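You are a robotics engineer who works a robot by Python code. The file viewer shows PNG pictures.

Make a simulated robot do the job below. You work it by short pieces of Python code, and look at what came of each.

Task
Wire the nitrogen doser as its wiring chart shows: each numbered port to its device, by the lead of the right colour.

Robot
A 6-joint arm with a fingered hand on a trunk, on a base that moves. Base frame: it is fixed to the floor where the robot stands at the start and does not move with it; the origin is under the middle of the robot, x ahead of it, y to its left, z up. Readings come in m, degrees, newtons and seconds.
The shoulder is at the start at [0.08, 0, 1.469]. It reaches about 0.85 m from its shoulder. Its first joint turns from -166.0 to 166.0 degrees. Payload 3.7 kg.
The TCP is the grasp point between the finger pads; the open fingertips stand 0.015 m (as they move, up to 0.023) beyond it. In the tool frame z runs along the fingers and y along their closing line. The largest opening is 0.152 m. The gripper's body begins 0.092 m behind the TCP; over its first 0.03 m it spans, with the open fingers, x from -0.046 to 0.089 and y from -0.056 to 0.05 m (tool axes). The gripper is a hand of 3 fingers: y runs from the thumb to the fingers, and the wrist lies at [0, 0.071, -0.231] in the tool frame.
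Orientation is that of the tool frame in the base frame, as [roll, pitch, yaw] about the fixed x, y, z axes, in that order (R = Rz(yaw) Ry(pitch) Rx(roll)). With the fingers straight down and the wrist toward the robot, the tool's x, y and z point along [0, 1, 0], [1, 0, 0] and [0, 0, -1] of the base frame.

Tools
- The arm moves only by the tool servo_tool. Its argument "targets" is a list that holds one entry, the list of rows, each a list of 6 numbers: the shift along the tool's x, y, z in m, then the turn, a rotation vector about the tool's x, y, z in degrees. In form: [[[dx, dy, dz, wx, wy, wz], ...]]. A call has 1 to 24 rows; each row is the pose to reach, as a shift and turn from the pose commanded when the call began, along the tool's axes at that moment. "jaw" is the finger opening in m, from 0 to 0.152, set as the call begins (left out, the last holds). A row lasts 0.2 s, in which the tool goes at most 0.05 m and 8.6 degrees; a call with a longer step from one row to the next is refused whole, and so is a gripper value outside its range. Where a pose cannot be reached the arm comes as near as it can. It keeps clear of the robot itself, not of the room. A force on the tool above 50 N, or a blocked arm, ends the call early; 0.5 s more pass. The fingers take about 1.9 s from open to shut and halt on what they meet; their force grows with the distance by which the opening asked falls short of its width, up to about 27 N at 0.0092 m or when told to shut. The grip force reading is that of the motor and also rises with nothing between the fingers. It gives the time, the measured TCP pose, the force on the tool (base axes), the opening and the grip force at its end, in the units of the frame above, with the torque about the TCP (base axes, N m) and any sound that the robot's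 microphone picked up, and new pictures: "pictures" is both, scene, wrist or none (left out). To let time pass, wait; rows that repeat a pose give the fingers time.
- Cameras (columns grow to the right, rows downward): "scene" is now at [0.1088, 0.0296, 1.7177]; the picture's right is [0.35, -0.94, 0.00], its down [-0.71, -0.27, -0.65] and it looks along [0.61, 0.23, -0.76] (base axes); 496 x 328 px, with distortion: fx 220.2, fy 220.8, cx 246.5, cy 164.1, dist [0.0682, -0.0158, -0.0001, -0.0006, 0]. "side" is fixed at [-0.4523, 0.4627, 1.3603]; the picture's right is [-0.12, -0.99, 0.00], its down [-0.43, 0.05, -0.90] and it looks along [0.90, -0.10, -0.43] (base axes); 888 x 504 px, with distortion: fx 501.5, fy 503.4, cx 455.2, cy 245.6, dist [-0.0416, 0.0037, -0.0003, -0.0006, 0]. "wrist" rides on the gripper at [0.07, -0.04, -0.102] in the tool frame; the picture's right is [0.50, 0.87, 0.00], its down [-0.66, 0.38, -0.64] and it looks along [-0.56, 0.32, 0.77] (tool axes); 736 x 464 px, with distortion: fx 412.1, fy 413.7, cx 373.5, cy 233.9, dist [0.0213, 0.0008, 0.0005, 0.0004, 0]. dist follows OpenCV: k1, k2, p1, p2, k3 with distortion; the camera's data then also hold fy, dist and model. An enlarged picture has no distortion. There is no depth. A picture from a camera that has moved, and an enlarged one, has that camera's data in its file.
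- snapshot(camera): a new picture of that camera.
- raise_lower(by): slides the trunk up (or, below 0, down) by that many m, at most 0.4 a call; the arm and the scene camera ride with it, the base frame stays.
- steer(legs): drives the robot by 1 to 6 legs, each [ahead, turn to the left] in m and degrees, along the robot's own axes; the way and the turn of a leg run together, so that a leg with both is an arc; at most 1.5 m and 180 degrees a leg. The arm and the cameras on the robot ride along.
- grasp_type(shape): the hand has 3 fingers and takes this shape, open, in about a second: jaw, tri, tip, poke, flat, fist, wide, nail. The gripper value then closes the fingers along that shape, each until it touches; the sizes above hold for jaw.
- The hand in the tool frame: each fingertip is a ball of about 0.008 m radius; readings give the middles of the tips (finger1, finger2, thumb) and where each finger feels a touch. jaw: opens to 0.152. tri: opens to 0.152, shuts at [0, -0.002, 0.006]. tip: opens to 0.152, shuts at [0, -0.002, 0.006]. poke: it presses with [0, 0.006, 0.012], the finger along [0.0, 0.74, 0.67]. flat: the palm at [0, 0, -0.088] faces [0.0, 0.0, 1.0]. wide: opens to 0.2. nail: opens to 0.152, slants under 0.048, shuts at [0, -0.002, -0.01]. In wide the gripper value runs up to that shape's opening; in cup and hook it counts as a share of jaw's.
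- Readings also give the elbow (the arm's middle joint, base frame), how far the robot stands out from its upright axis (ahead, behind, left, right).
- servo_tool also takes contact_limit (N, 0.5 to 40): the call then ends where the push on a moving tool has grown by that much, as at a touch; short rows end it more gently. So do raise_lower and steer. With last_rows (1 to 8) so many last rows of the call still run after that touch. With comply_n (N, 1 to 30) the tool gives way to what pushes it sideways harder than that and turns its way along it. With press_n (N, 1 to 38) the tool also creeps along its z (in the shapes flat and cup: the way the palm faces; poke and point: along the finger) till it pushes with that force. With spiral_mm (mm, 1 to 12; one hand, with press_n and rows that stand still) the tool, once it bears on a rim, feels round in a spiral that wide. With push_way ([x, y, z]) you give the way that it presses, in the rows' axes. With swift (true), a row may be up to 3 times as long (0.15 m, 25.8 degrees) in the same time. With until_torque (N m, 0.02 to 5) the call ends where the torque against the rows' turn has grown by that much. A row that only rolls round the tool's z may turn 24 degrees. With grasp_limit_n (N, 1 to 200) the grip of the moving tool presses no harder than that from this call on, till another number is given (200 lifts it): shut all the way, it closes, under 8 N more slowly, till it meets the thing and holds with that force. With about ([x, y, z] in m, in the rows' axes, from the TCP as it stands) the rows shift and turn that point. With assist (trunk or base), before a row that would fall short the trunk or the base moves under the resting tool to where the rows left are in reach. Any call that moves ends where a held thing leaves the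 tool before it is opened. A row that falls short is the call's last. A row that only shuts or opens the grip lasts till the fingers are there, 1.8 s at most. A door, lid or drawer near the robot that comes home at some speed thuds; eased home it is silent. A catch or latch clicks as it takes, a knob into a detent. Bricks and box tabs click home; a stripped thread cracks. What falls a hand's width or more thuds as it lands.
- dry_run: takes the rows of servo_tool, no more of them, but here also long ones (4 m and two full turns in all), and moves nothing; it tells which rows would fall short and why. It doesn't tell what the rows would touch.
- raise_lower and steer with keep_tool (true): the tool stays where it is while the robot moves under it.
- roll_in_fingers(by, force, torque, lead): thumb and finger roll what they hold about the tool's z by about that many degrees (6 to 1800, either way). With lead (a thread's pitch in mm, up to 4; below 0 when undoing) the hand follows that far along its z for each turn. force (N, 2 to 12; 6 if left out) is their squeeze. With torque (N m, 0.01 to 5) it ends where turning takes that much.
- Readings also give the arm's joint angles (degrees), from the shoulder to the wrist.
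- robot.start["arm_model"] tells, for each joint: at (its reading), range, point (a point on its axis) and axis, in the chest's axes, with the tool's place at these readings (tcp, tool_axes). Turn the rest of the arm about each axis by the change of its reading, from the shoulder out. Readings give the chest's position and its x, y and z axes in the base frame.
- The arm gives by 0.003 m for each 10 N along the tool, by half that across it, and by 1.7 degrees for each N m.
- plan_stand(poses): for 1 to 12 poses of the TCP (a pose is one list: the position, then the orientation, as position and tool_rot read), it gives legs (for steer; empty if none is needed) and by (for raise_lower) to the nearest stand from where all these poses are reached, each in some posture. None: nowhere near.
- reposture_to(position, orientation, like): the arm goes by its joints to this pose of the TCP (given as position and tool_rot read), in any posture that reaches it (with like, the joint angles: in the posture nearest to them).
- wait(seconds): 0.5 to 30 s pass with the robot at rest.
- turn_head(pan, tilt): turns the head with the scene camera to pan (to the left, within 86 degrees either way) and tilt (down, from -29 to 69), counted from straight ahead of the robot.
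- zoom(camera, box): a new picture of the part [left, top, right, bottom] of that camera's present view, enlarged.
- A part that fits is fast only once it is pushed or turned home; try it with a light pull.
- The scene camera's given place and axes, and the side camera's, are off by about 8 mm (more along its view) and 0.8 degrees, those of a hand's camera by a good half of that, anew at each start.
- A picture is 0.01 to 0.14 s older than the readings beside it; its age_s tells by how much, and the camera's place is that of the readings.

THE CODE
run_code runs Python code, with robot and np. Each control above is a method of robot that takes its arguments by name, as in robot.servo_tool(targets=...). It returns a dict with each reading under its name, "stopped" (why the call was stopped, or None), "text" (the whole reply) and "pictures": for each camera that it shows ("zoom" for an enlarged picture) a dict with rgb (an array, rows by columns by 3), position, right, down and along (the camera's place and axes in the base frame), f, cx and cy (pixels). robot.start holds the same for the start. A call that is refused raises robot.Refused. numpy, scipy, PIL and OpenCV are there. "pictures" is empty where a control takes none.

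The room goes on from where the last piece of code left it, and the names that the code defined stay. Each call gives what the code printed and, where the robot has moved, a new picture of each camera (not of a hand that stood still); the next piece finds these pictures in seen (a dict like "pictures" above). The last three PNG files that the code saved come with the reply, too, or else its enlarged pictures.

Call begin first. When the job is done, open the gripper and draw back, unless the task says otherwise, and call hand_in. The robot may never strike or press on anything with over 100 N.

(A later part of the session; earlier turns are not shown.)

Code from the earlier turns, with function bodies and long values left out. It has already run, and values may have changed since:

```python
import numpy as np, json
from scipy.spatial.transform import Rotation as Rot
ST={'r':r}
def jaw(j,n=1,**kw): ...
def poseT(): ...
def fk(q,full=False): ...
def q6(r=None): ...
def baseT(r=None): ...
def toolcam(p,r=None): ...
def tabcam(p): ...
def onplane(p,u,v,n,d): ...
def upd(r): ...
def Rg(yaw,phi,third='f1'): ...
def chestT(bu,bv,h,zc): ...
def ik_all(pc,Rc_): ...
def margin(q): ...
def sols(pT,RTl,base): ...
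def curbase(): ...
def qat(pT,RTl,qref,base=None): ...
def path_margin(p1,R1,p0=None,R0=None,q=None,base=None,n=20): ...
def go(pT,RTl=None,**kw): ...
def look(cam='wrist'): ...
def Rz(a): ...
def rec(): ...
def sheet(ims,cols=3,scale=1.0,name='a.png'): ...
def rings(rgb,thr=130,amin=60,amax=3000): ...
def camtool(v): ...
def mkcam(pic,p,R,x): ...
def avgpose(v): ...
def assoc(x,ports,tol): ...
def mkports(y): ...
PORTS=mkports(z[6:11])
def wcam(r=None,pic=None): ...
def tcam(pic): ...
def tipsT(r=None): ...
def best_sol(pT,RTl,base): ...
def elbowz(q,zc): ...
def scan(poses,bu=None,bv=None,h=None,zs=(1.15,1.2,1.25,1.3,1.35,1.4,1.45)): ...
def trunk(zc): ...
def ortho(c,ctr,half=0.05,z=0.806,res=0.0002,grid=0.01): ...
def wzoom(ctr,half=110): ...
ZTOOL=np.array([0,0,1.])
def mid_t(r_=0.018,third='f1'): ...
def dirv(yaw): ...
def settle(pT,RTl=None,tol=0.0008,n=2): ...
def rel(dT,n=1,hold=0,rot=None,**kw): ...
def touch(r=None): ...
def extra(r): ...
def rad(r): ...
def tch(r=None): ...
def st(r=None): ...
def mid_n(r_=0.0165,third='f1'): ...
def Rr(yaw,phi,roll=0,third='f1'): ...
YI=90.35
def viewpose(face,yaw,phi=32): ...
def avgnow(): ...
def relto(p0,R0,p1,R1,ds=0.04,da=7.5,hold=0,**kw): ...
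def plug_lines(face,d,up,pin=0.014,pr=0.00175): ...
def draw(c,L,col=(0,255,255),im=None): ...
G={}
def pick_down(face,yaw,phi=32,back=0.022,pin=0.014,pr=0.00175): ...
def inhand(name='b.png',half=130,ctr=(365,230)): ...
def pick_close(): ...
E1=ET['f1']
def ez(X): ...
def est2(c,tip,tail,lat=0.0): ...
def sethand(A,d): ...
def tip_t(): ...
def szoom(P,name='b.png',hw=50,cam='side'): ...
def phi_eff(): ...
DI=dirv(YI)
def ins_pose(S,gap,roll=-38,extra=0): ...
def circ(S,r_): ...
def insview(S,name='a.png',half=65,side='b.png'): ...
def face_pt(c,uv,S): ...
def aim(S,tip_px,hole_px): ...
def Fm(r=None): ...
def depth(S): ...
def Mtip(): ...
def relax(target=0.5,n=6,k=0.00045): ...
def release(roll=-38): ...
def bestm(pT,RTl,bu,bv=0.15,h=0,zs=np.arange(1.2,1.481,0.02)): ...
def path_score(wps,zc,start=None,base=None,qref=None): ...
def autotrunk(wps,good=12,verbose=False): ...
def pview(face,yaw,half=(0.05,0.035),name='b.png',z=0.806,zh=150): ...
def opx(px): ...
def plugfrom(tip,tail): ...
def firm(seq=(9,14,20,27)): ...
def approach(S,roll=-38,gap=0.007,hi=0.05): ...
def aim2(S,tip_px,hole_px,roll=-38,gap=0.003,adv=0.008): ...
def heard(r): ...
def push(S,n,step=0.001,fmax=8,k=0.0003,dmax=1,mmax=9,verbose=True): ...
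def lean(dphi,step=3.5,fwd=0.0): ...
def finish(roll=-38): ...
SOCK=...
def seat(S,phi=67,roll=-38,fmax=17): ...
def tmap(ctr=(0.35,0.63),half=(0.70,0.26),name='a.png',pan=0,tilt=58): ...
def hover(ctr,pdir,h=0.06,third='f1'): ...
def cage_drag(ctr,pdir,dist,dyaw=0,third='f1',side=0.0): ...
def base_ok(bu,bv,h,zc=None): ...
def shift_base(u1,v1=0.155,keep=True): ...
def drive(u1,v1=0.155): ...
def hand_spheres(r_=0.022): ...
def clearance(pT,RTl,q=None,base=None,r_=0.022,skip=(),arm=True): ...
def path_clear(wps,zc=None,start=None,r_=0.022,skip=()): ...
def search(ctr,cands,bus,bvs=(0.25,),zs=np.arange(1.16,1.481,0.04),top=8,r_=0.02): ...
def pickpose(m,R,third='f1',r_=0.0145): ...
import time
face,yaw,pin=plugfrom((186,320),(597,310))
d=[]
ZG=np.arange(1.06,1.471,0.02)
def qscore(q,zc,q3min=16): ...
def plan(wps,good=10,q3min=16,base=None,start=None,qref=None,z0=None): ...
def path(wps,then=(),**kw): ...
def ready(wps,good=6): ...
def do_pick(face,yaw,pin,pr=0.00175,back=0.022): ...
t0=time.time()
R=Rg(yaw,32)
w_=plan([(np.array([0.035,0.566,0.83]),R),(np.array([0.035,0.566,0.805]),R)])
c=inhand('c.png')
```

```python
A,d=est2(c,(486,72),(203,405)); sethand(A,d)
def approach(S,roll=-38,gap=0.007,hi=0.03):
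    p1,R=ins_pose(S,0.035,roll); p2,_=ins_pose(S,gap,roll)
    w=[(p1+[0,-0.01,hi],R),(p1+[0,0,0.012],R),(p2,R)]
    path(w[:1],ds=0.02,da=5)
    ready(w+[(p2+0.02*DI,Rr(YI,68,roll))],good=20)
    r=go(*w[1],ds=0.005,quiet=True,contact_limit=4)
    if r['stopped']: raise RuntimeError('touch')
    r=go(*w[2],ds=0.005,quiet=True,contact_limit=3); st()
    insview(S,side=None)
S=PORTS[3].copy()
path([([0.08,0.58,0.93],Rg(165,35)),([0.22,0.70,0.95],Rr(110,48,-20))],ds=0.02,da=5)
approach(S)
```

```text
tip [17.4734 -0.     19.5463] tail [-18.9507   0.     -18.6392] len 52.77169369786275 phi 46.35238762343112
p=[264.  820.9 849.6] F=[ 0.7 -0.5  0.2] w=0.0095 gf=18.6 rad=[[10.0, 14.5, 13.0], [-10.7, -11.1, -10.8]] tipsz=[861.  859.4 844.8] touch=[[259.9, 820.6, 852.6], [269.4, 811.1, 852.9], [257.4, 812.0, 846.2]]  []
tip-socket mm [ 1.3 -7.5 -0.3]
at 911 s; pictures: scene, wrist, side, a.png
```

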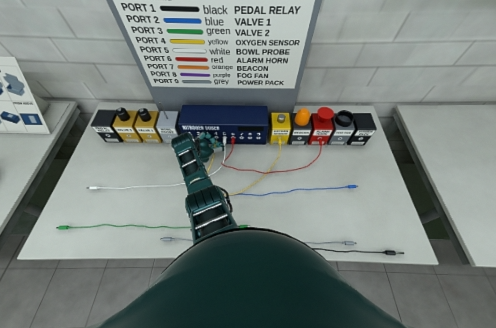

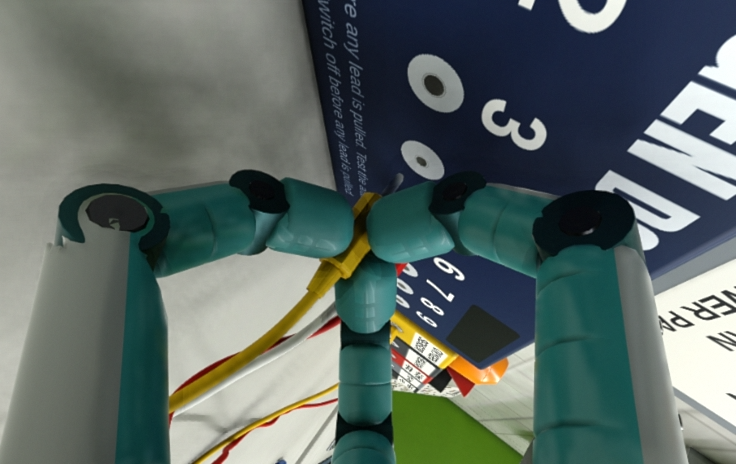

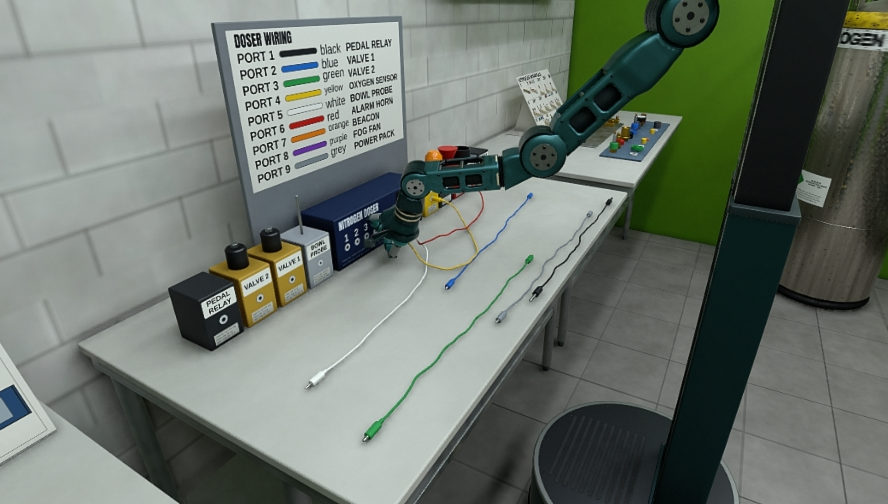

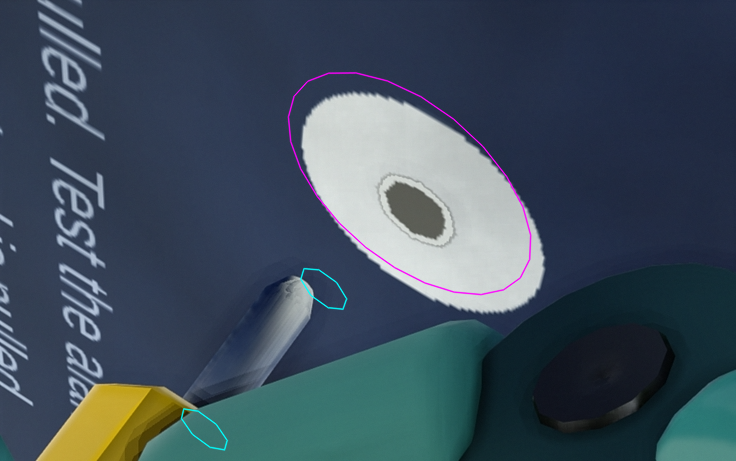

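```python
aim2(S,(303,280),(415,210))
```

```text
hole [264.6 853.7 849.9] tip->hole [-0.9  7.9  3. ] phi 50.1
F [ 0.3 -0.3  0.6] depth 3.3
tip-socket mm [1.6 1.9 0.6]
at 916 s; pictures: scene, wrist, side, a.png
```

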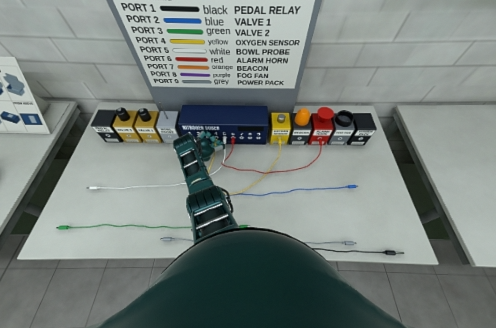

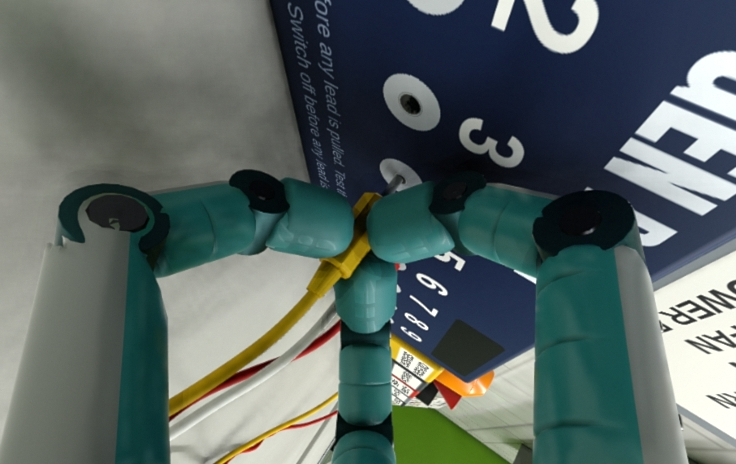

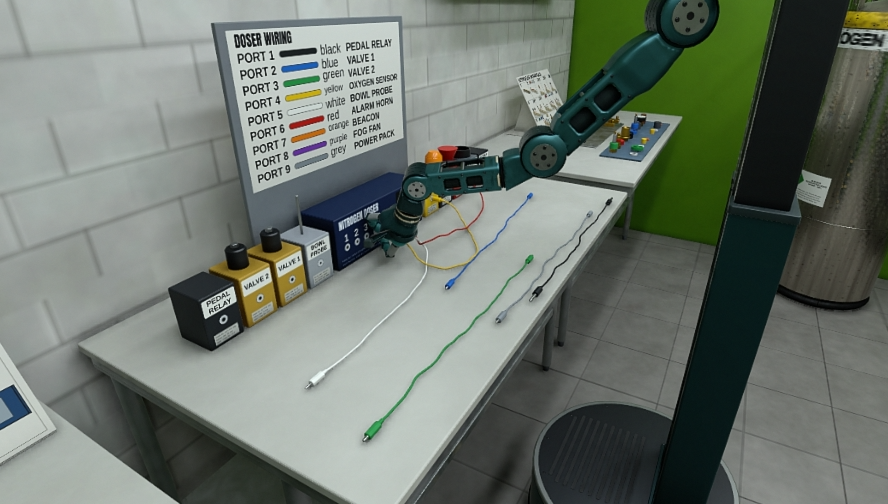

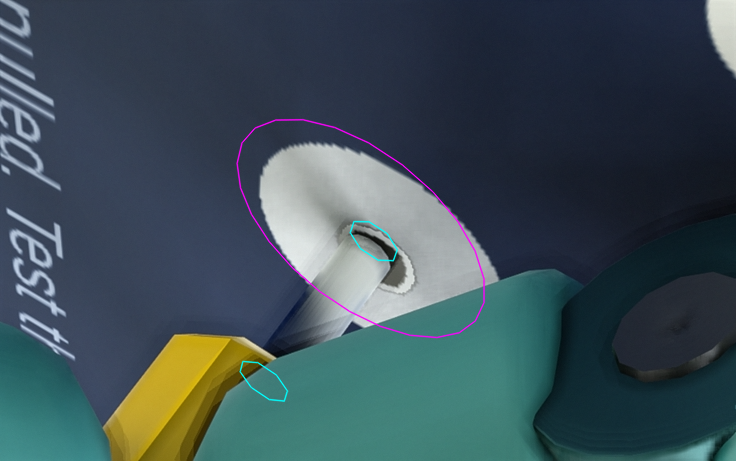

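```python
seat(S)
```

```text
d4.6 F[ 0.4 -1.1  0.9] M0.01  | d5.1 F[ 0.5 -0.8  0.6] M0.04  | d4.6 F[ 0.  -1.6  0.4] M0.01  | d5.8 F[-1.1 -3.  -0.2] M0.04  | d6.1 F[-1.5 -3.9 -0.1] M0.05  | d6.2 F[-0.2 -4.3 -0. ] M0.04  | d6.2 F[ 0.4 -6.3  0.5] M0.06  | d6.7 F[ 0.8 -8.5  1.6] M0.23 
push -> moment
lean F[ 0.1 -4.3 -0.8]  | F[ 1.1 -2.5 -1.7]  | F[ 1.6 -2.9 -2.5]  | F[ 1.6 -2.9 -2.6]  | F[ 2.6 -2.8 -2. ]  phi 67.0
d10.7 F[ 2.3 -4.1 -1.7] M0.02  | d10.7 F[ 1.3 -5.8 -1.9] M0.03  | d10.8 F[ 1.7 -5.7 -2. ] M0.03  | d10.9 F[ 1.2 -6.2 -1.6] M0.06  | d12.5 F[ 1.4 -8.1 -0.5] M0.02  | d12.8 F[ 1.  -9.  -0.4] M0.06  | d12.9 F[ 2.1 -9.9 -0.1] M0.05  | d13.2 F[  1.1 -11.4  -0.1] M0.01  | d13.0 F[  0.8 -12.7   0.2] M0.02  | d13.1 F[  0.8 -13.5   0.6] M0.05  | d16.4 F[  0.3 -10.5   0.1] M0.05 heard: snap
push -> heard
relaxed F [-0.3  0.   0.1] M [-0.   -0.04 -0.04] d 16.0
p=[262.5 842.8 851. ] F=[-0.3 -0.4  0.2] w=0.019 gf=0.1 rad=[[16.2, 18.1, 17.9], [-9.6, -9.6, -9.8]] tipsz=[865.5 857.1 838. ] touch=None  []
p=[261.7 834.8 851.7] F=[ 0.3 -0.4  0.6] w=0.019 gf=0.3 rad=[[17.5, 18.1, 17.9], [-10.1, -9.6, -9.8]] tipsz=[867.9 857.8 838.7] touch=None  []
p=[256.  822.8 860.3] F=[-1.2 -0.1 -0.5] w=0.0255 gf=0.0 rad=[[20.8, 20.4, 21.0], [-9.0, -9.3, -10.3]] tipsz=[878.4 866.8 844.7] touch=None  []
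p=[243.4 813.4 897. ] F=[ 0.3  0.2 -0.9] w=0.0255 gf=0.0 rad=[[20.8, 20.4, 21.0], [-9.0, -9.3, -10.3]] tipsz=[915.1 903.5 881.4] touch=None  []
at 962 s; pictures: scene, wrist, side, a.png
```

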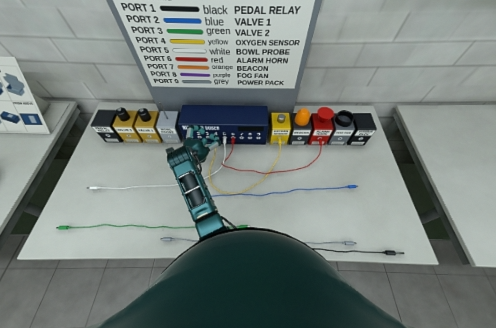

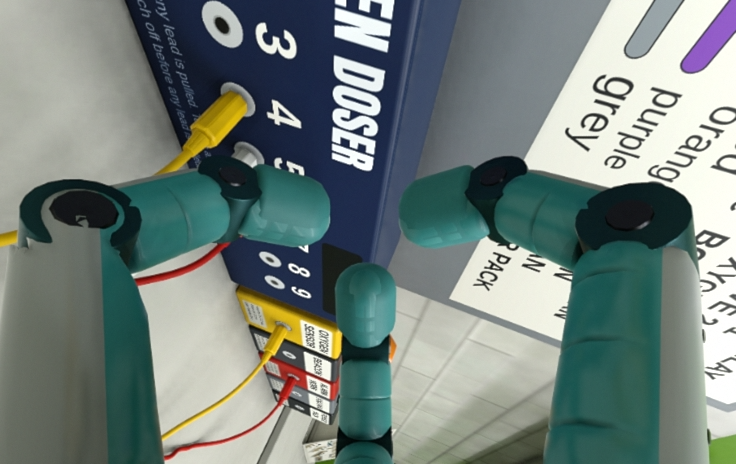

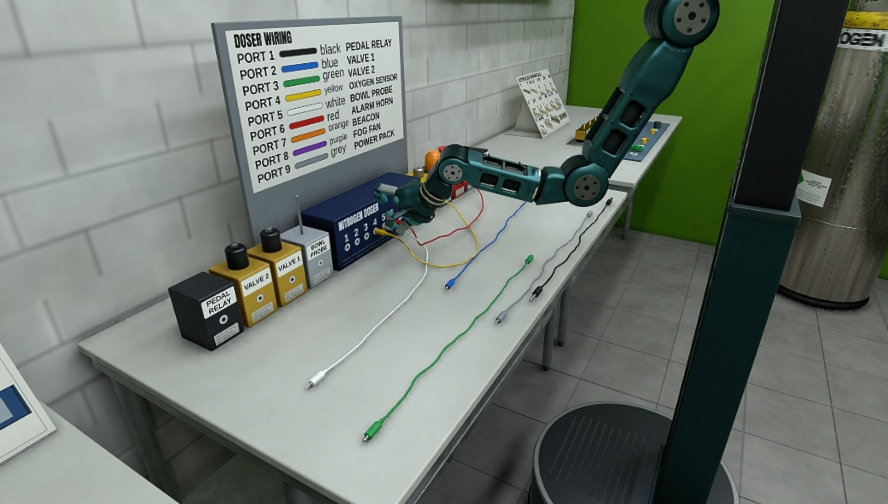

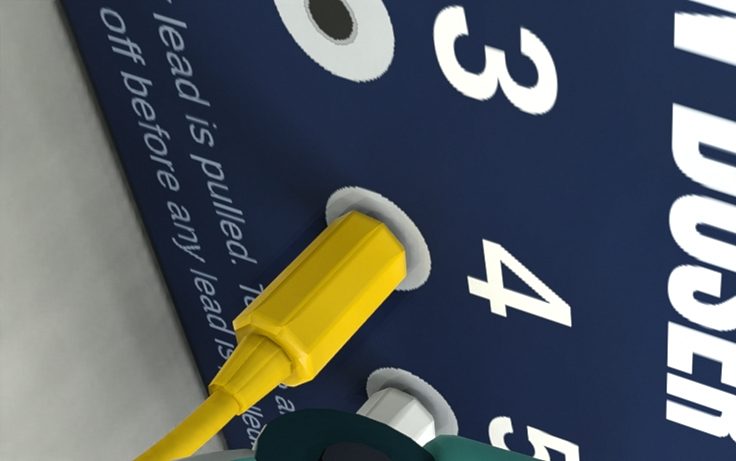

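```python
def bm(p,R,bu,bv):
    b=-99
    for zc in ZG:
        for q in sols(p,R,(bu,bv,0,zc)):
            if abs(q[3])<150: b=max(b,qscore(q,zc))
    return b
def inspose(S,phi=50,roll=-38): R=Rr(YI,phi,roll); return np.array(S)-R@(0.020*E1+0.019*ZTOOL),R
def stand(poses,bus,bvs=(0.155,0.2,0.25),top=4):
    out=[]
    for bu in bus:
        for bv in bvs:
            s=[round(float(bm(p,R,bu,bv))) for p,R in poses]; out.append((min(s),round(float(bu),2),bv,s))
    out.sort(key=lambda x:-x[0])
    for o in out[:top]: print(o)
    return out[0]
def pickposes(face,yaw): return [(np.array([face[0],face[1],0.807])-0.012*dirv(yaw),Rg(yaw,32)),viewpose(face,yaw)]
def insposes(S): return [inspose(S,50),inspose(S,68)]
SOCK['probe']=np.array([0.066,0.8525,0.849]); SOCK['v1']=np.array([-0.018,0.852,0.849]); SOCK['v2']=np.array([-0.102,0.8515,0.849]); SOCK['pedal']=np.array([-0.186,0.851,0.849])
stand(pickposes([-0.204,0.633],180)+insposes(SOCK['probe']),np.arange(0.0,0.36,0.05))
print('blue L'); stand(pickposes([0.176,0.597],180)+insposes(SOCK['v1']),np.arange(0.2,0.6,0.05))
print('green L'); stand(pickposes([-0.244,0.482],180)+insposes(SOCK['v2']),np.arange(0.0,0.36,0.05),bvs=(0.05,0.1,0.155,0.2))
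print('green R'); stand(pickposes([0.405,0.51],10)+insposes(PORTS[2]),np.arange(0.0,0.46,0.05),bvs=(0.05,0.1,0.155,0.2))
path([([0.25,0.74,1.0],Rr(90,55,-20))]); tmap()
```

```text
(18, 0.2, 0.25, [18, 20, 50, 58])
(18, 0.25, 0.25, [18, 19, 47, 53])
(15, 0.3, 0.25, [15, 16, 43, 49])
(13, 0.25, 0.2, [13, 16, 44, 51])
blue L
(-1, 0.4, 0.25, [13, -1, 23, 32])
(-3, 0.3, 0.155, [16, -3, 28, 35])
(-4, 0.2, 0.155, [14, -4, 37, 42])
(-4, 0.25, 0.155, [15, -4, 33, 39])
green L
(24, 0.25, 0.2, [24, 25, 28, 37])
(22, 0.2, 0.2, [27, 22, 33, 42])
(21, 0.2, 0.155, [21, 23, 29, 37])
(18, 0.25, 0.155, [19, 22, 18, 30])
green R
(50, 0.15, 0.2, [56, 50, 50, 53])
(49, 0.1, 0.2, [58, 49, 49, 54])
(48, 0.05, 0.2, [55, 48, 50, 50])
(47, 0.15, 0.155, [62, 54, 47, 51])
at 964 s; pictures: scene, wrist, side, a.png
```

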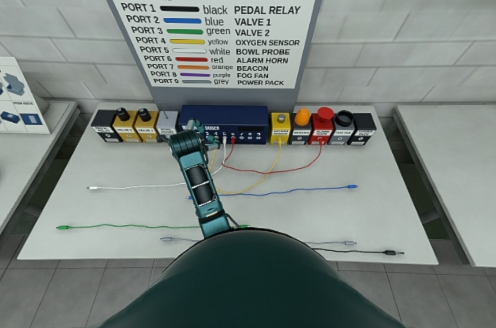

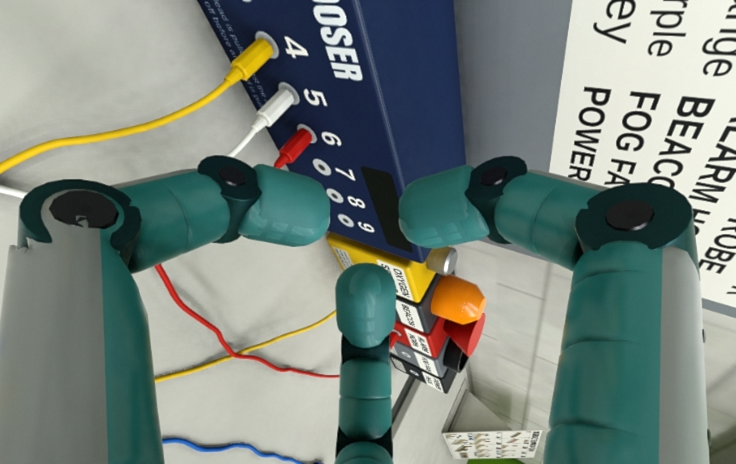

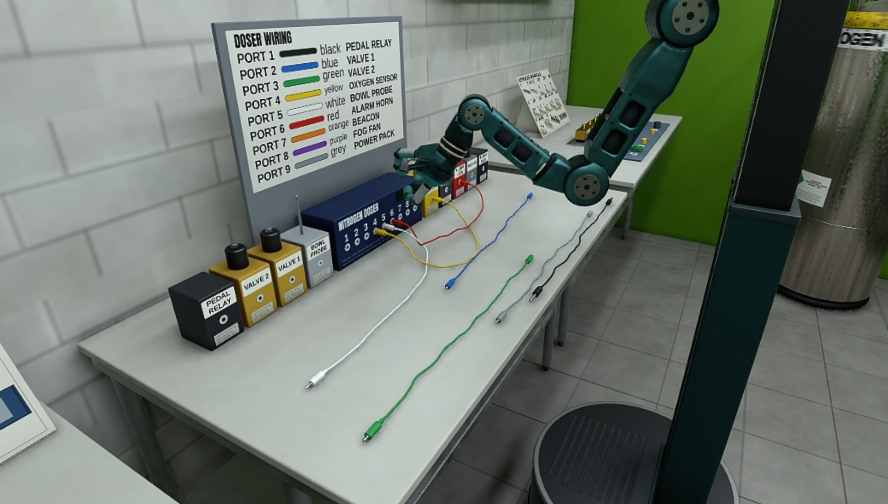

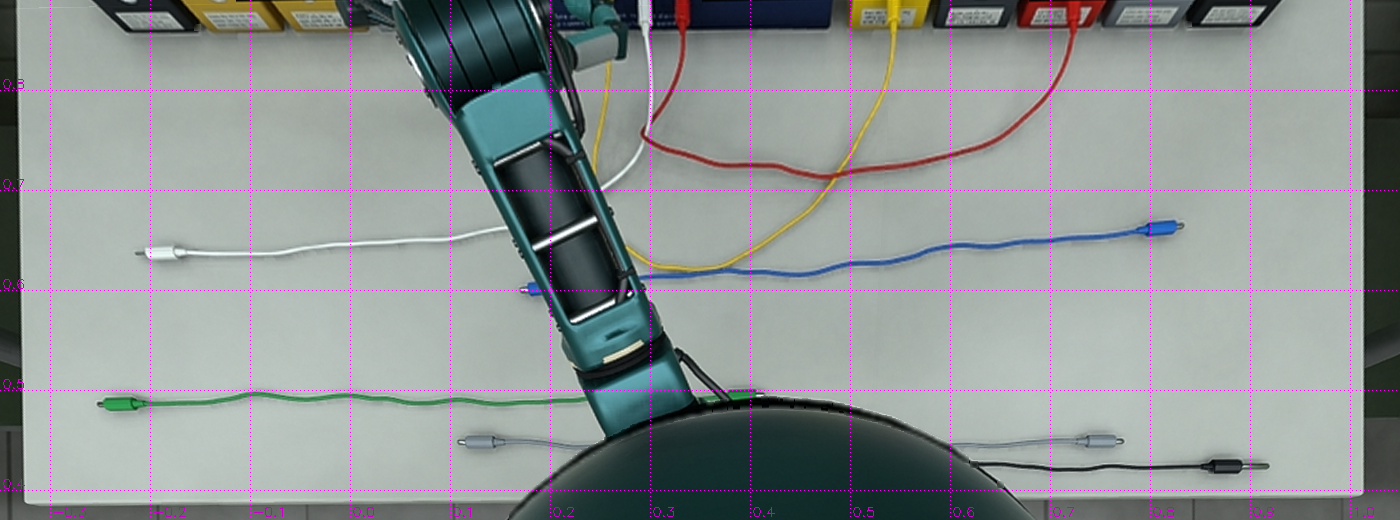

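```python
def park():
    bu,bv,h=baseT(); path([([bu-0.06,bv+0.57,1.06],Rr(95,55,-15))])
park(); drive(0.21,0.24)
face=np.array([-0.204,0.631,0]); yaw=180
vp=viewpose(face,yaw)
path([([0.0,0.70,1.0],Rg(130,35)),(vp[0]+[0,0,0.04],vp[1]),vp])
jaw(0.028,grasp_limit_n=5); pview(face,yaw); print(q6(),curbase()[0])
```

```text
t=975.2 T=[0.1705 0.8128 1.0599] F=[ 0.5  0.1 -0.3] w=0.0255 gf=0.1 J=[-3.4, 13.5, 0.0, 120.5, 22.2, -104.8, 50.2] [ 0.212  0.24  -0.6  ]
[-44.5  35.5  35.7  28.8 -91.6  -0.8] [0.2131 0.2399 1.4588]
at 983 s; pictures: scene, wrist, side, b.png
```

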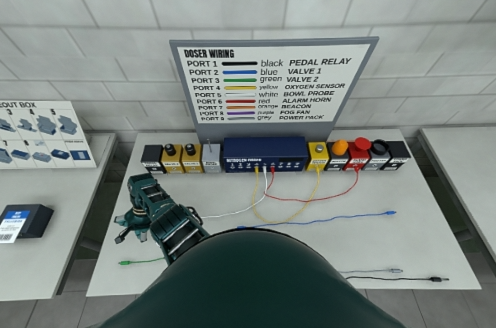

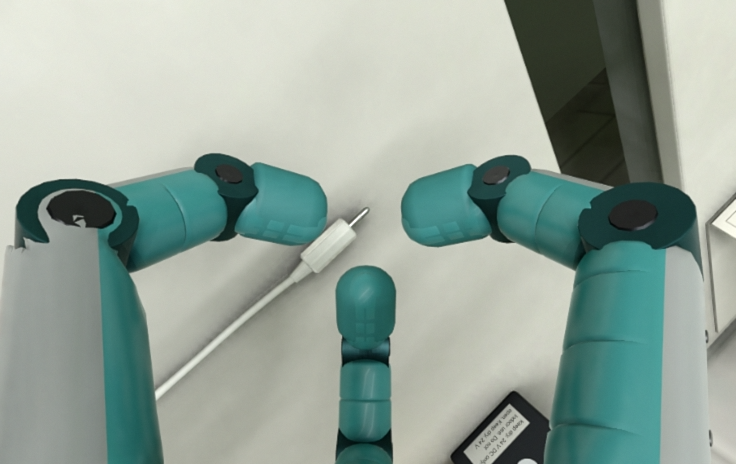

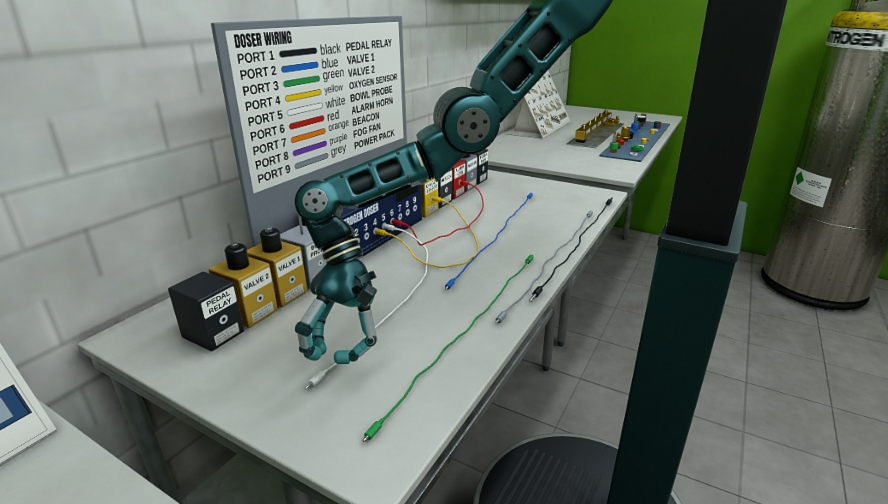

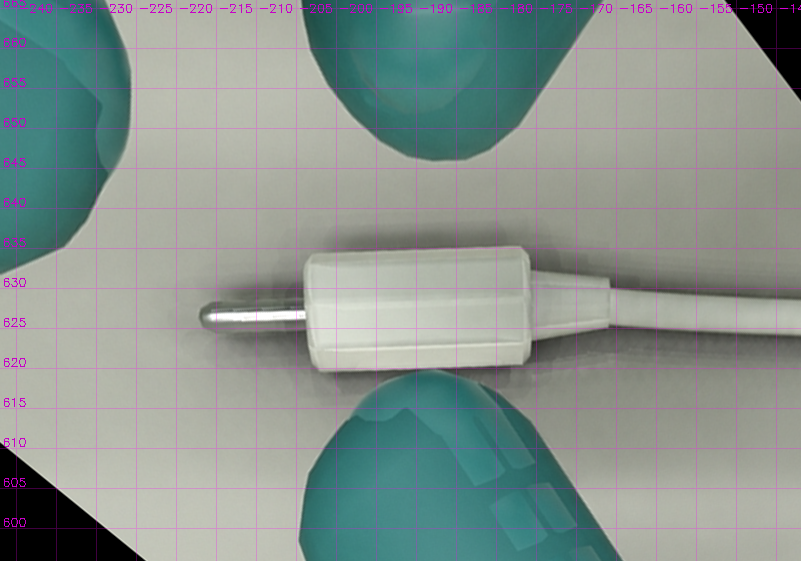

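```python
face,yaw,pin=plugfrom((198,317),(610,302))
do_pick(face,yaw,0.0133)
p,R=poseT(); path([(p+[0,0,0.05],R),([-0.10,0.65,0.93],Rg(150,35)),([-0.02,0.76,0.93],Rr(YI,50,-20))],ds=0.02,da=5)
c=inhand('c.png')
cw=wcam(look()); E=rings(cw['rgb']); print(E.round(1))
for e in E: print(face_pt(cw,e[:2],SOCK['probe']).round(4))
```

```text
face [-0.2037  0.6269  0.    ] yaw -177.914909564717 pin 0.013534120978241193
p=[-192.   628.3  808.1] F=[ 0.5 -0.7  3.6] w=0.0281 gf=0.0 rad=[[22.0, 22.2, 22.2], [-9.8, -9.5, -10.5]] tipsz=[828.1 809.7 810.8] touch=[None, [-166.6, 667.3, 800.6], [-163.3, 589.9, 800.9]]  []
planned face [-0.2037  0.6269] centred face [-0.2016  0.6278] tips z [0.8281 0.8097 0.8108]
p=[-190.4  629.2  805.6] F=[1.2 0.1 5.9] w=0.0125 gf=5.1 rad=[[12.1, 14.0, 15.7], [-12.5, -10.1, -10.5]] tipsz=[822.6 810.2 810.4] touch=[[-192.3, 627.2, 813.0], [-181.5, 635.1, 804.3], [-178.8, 623.7, 807.0]]  []
p=[-192.   626.7  819.5] F=[ 0.4  0.8 -0.6] w=0.013 gf=3.9 rad=[[12.5, 13.9, 15.7], [-11.4, -10.2, -10.5]] tipsz=[835.8 824.6 824.4] touch=[[-195.1, 624.0, 826.6], [-181.4, 631.6, 820.4], [-181.3, 621.0, 821.2]]  []
p=[-193.   628.4  821.1] F=[ 0.2  0.1 -0.3] w=0.0108 gf=19.3 rad=[[7.6, 13.9, 13.5], [-13.0, -10.2, -11.1]] tipsz=[836.1 826.2 827.1] touch=[[-191.7, 625.9, 827.9], [-183.6, 633.7, 820.5], [-183.6, 623.4, 820.7]]  []
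[[420.8 282.3   6.6  18.7]
 [343.3  42.4  20.5  36.1]]
[0.2255 0.8535 0.8502]
[-0.0199  0.852   0.8503]
at 1010 s; pictures: scene, wrist, side, a.png, b.png, c.png
```

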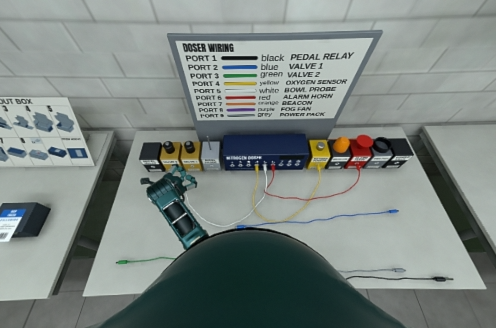

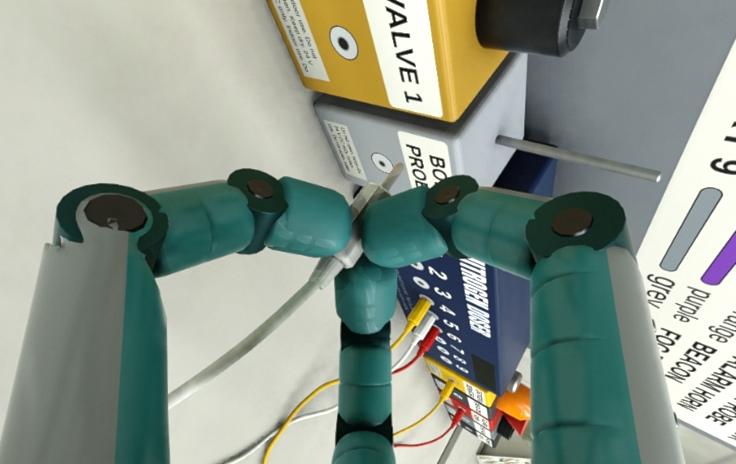

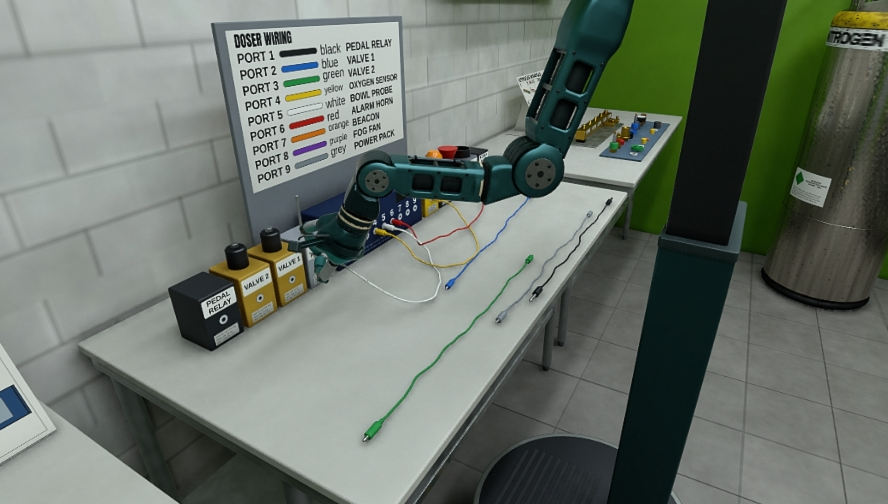

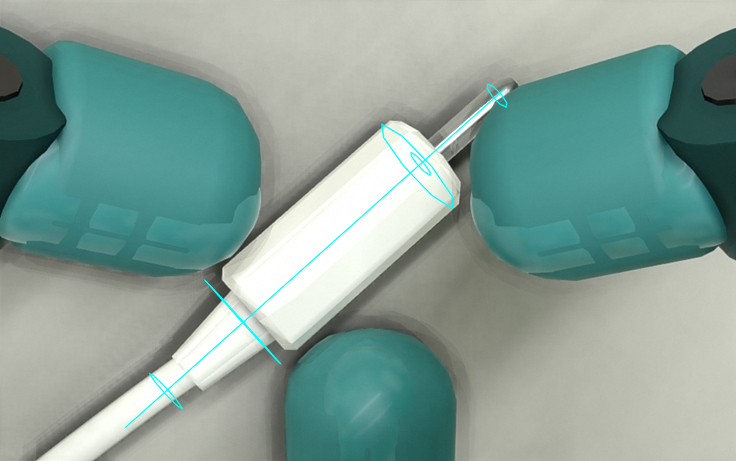

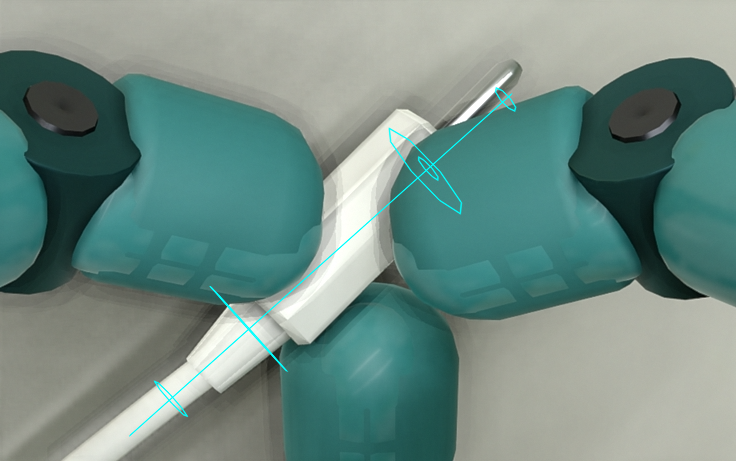

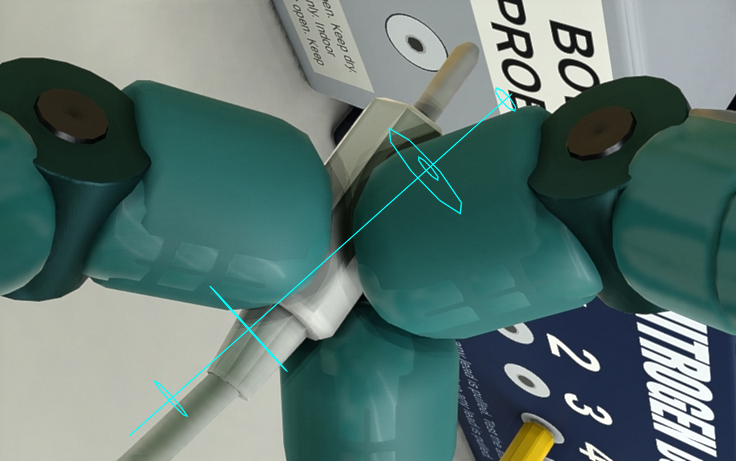

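```python
A,d=est2(c,(474,44),(227,387)); sethand(A,d)
p,R=avgnow(); P=face_pt(cw,(382.4,164),SOCK['probe']); print(P)
SOCK['probe']=np.array([P[0],P[1],0.8497]); SOCK['v1']=np.array([-0.0199,0.852,0.8497])
S=SOCK['probe'].copy(); approach(S)
```

```text
tip [16.2202  0.     27.2807] tail [-15.9795  -0.     -17.376 ] len 55.05487894924366 phi 54.20646105305256
[0.0656 0.8525 0.8502]
p=[ 65.5 812.7 852. ] F=[ 0.6  0.4 -0.9] w=0.01 gf=18.9 rad=[[7.8, 14.0, 13.5], [-12.0, -11.3, -11.1]] tipsz=[862.5 860.  845.7] touch=[[60.7, 810.0, 854.2], [72.2, 804.7, 850.5], [62.3, 803.2, 846.2]]  []
tip-socket mm [ 1.6 -9.   0.8]
at 1015 s; pictures: scene, wrist, side, a.png
```

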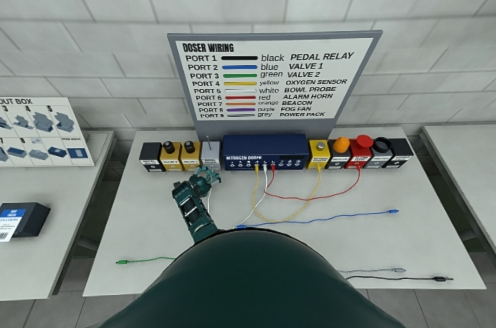

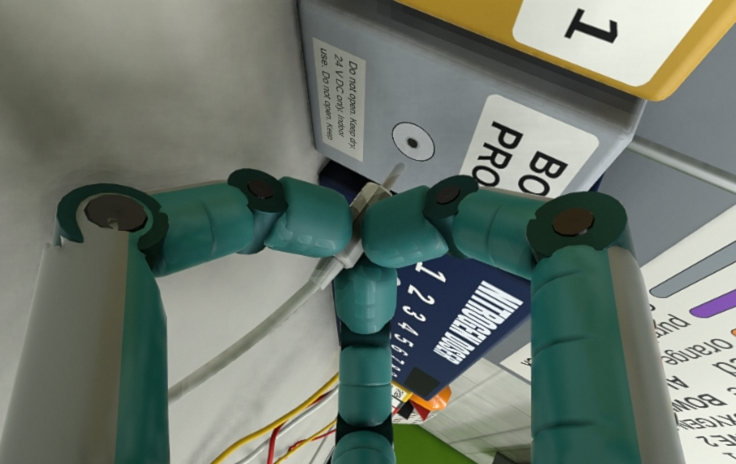

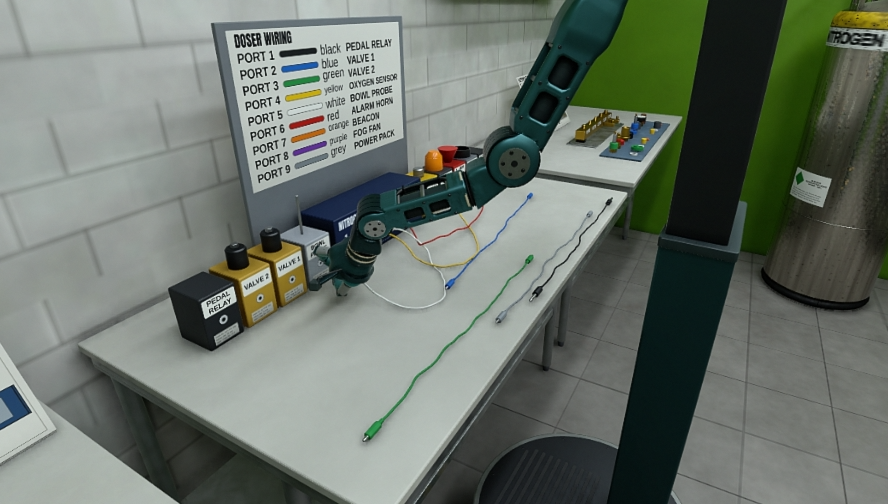

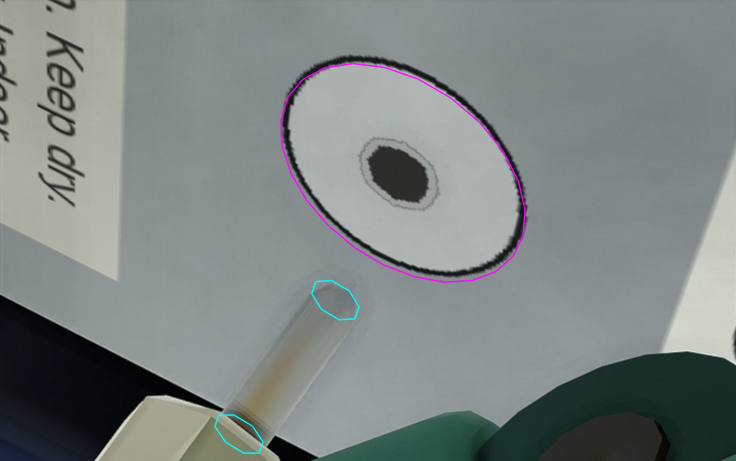

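```python
aim2(S,(346,286),(399,173))
if depth(S)>0.003: seat(S)
```

```text
hole [ 65.3 852.5 849.6] tip->hole [-1.8  8.7 -1. ] phi 54.0
F [ 0.1 -0.5  0.3] depth 4.0
tip-socket mm [-1.3  3.5 -0.1]
d4.1 F[ 0.1 -2.1 -0.1] M0.01  | d4.3 F[ 0.  -4.1 -0.1] M0.02  | d5.1 F[ 0.3 -5.4  0.3] M0.04  | d5.8 F[ 0.5 -7.   0.4] M0.04  | d5.7 F[ 0.8 -5.4 -0. ] M0.05  | d6.2 F[ 0.7 -6.8 -0.9] M0.05  | d6.3 F[ 1.1 -8.2 -0.8] M0.04  | d6.3 F[ 1.6 -9.7 -1.3] M0.09  | d7.4 F[  1.5 -11.2  -1.3] M0.14 
push -> force
lean F[  1.6 -10.3  -1.9]  | F[ 1.  -8.4 -1.3]  | F[ 0.1 -3.6 -0.3]  | F[ 0.4 -2.5 -0.7]  phi 67.0
d12.3 F[ 0.4 -3.4 -0.9] M0.04  | d12.5 F[ 0.6 -4.2 -0.3] M0.07  | d13.2 F[ 0.6 -6.  -1.1] M0.10  | d14.2 F[ 0.6 -6.6 -0.2] M0.16  | d14.6 F[ 0.8 -6.7 -1.1] M0.15  | d15.2 F[ 1.7 -7.7 -1.5] M0.22  | d16.3 F[ 1.8 -8.2 -1.7] M0.17  | d16.0 F[ 1.9 -8.9 -0.3] M0.20  | d16.3 F[ 1.7 -9.5 -0.7] M0.22  | d17.0 F[  1.5 -11.   -0.5] M0.24  | d18.2 F[  1.6 -10.8  -0.6] M0.31  | d18.5 F[  1.5 -11.7  -1.2] M0.28  | d19.5 F[  2.  -12.3   1.1] M0.30  | d19.9 F[  1.9 -12.5   0.3] M0.29  | d22.2 F[  1.5 -11.9   0.3] M0.29  | d22.7 F[  2.4 -13.9   1. ] M0.29  | d22.4 F[  2.1 -14.    1.6] M0.38  | d24.4 F[  1.4 -12.    1.4] M0.25  | d24.4 F[  1.2 -12.2   0.3] M0.29  | d26.3 F[  0.3 -12.6   0.3] M0.24  | d27.2 F[  2.  -13.    0.8] M0.34  | d28.1 F[  1.9 -11.5  -1.5] M0.33 
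push -> None
tip-socket mm [ 5.  27.8 -3.7]
at 1069 s; pictures: scene, wrist, side, a.png
```

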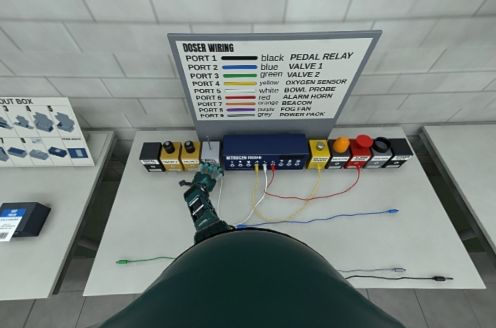

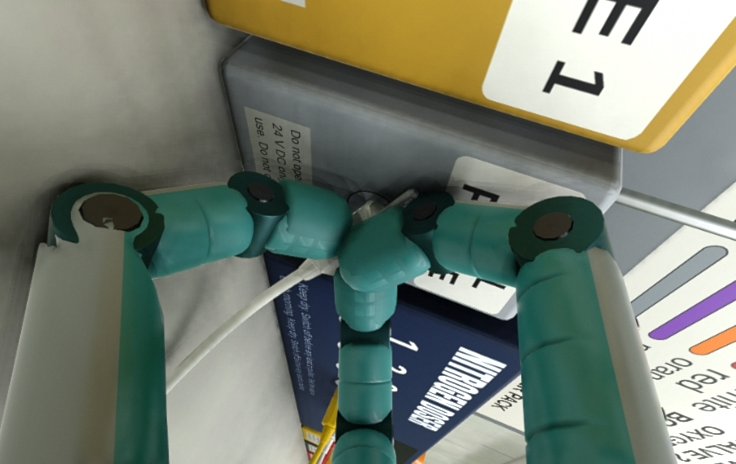

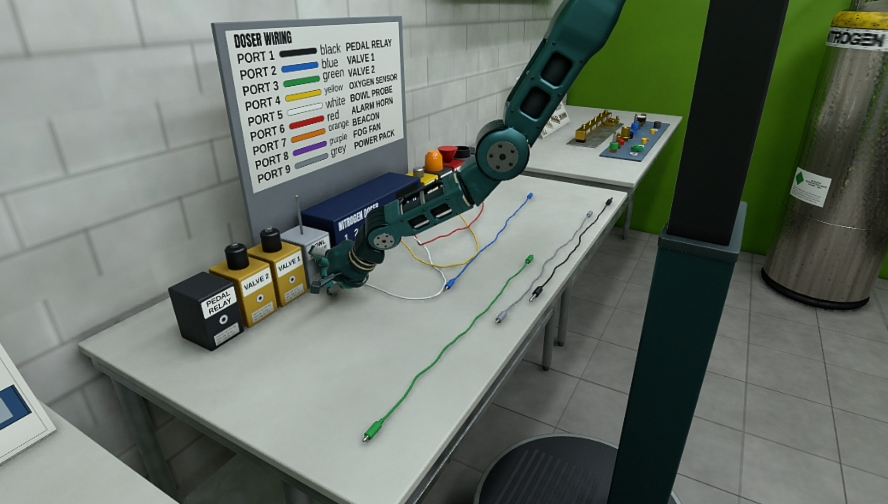

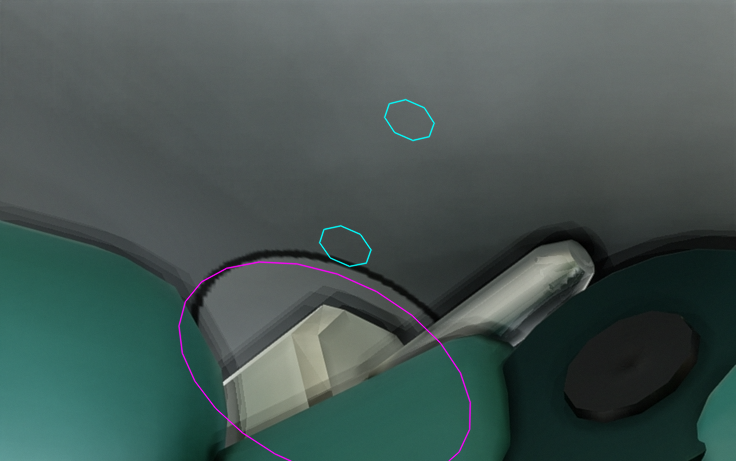

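```python
r=rel(-0.012*DI,n=6,hold=1); st()
r=rel(-0.03*DI+[0,0,0.02],n=5,hold=1); st()
c=inhand('c.png',half=110); szoom(poseT()[0],'b.png',hw=74)
```

```text
p=[ 66.  843.8 851.5] F=[-0.2 -2.1 -0.2] w=0.0072 gf=18.9 rad=[[2.1, 12.1, 12.9], [-17.6, -12.6, -10.9]] tipsz=[858.1 857.5 843.3] touch=[None, None, [64.7, 834.4, 844.9]]  []
p=[ 66.4 812.8 870.7] F=[-0.3 -0.1  0.2] w=0.0048 gf=19.0 rad=[[1.0, 12.7, 12.2], [-17.0, -9.9, -9.6]] tipsz=[877.  875.3 862.9] touch=[None, [72.3, 803.3, 873.3], [66.5, 806.0, 863.9]]  []
at 1073 s; pictures: scene, wrist, side, c.png, b.png
```

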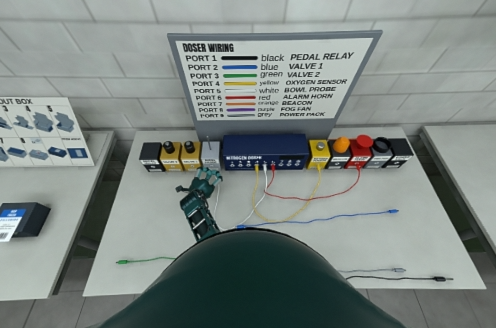

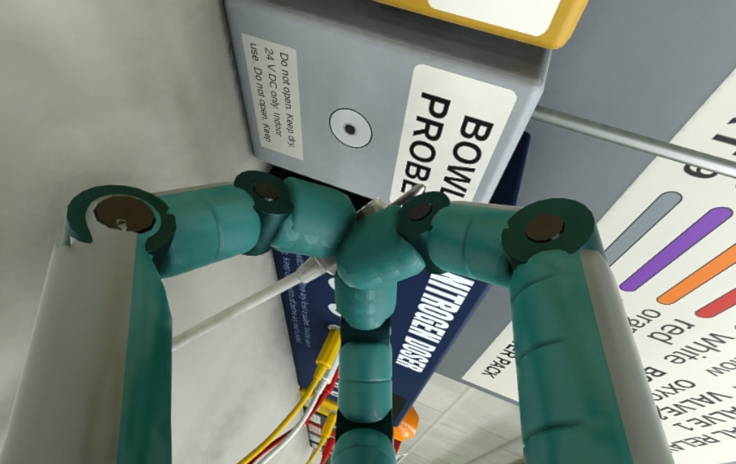

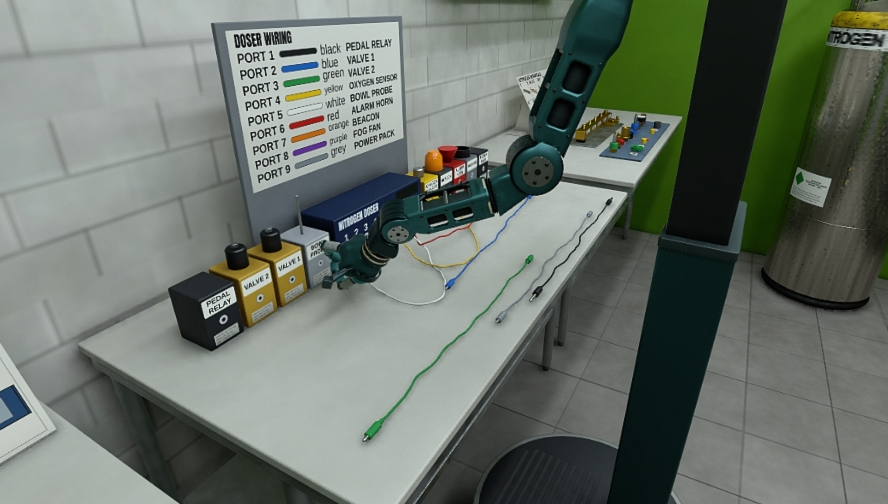

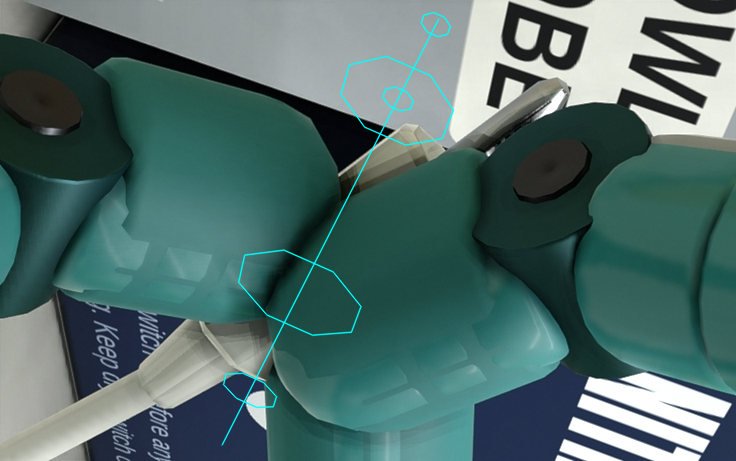

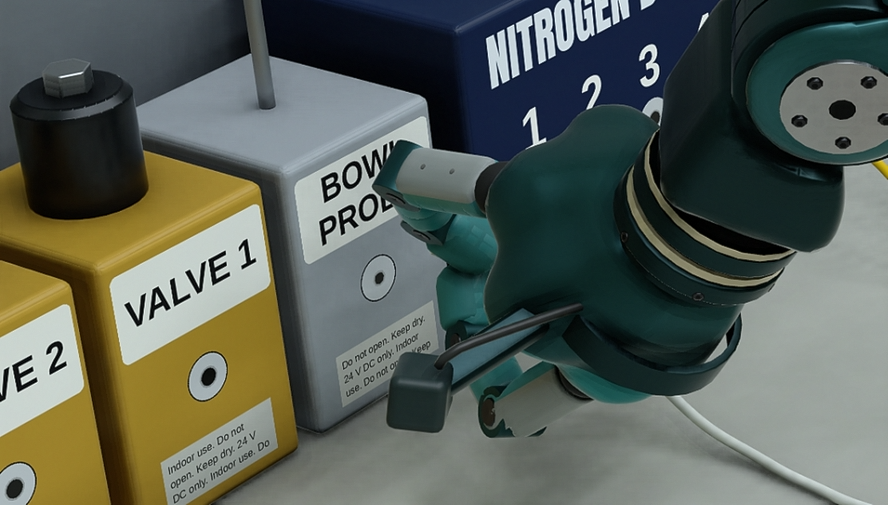

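```python
A,d=est2(c,(570,85),(148,385)); sethand(A,d)
def put_down(ctr,yaw,phi=None):
    phi=max(phi_eff(),5) if phi is None else phi
    R=Rg(yaw,min(phi,32)); mid=G['face_t']-0.014*G['d_t']; p=np.array([ctr[0],ctr[1],0.806])-R@mid
    path([(p+[0,0,0.05],R),(p+[0,0,0.014],R)],ds=0.02,da=5); ready([(p-[0,0,0.008],R)])
    r=rel([0,0,-0.022],n=16,contact_limit=1.5); st()
    r=jaw(0.024,n=4); st()
    r=rel([0,0,0.03],n=4,hold=1)
p,R=poseT(); path([(p+[-0.02,-0.06,0.03],Rr(YI,50,-15))],ds=0.02,da=5)
put_down([-0.03,0.70],105)
face=np.array([-0.03,0.70,0])+0.014*dirv(105); yaw=105
path([viewpose(face,yaw)]); jaw(0.028,grasp_limit_n=5); pview(face,yaw,half=(0.04,0.045))
```

```text
tip [23.5675 -0.      7.3349] tail [-23.496   -0.     -10.0793] len 50.18192900408199 phi 20.305206931351623
p=[-29.5 702.7 807.6] F=[0.4 0.1 0.1] w=0.0021 gf=12.3 rad=[[0.7, 13.1, 12.3], [-15.4, -8.7, -8.5]] tipsz=[821.9 813.4 813.7] touch=[None, [-21.9, 696.0, 813.2], [-31.3, 693.0, 811.5]] stopped in row 11: the force on the tool changed by as much as was asked; the commanded pose now lies on the row's line, as far along as the tool got []
p=[-29.5 702.7 807.4] F=[-0.1  0.   0.3] w=0.0239 gf=0.1 rad=[[20.2, 19.5, 20.3], [-10.0, -9.9, -9.7]] tipsz=[823.8 813.1 813.3] touch=None  []
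at 1085 s; pictures: scene, wrist, side, b.png
```

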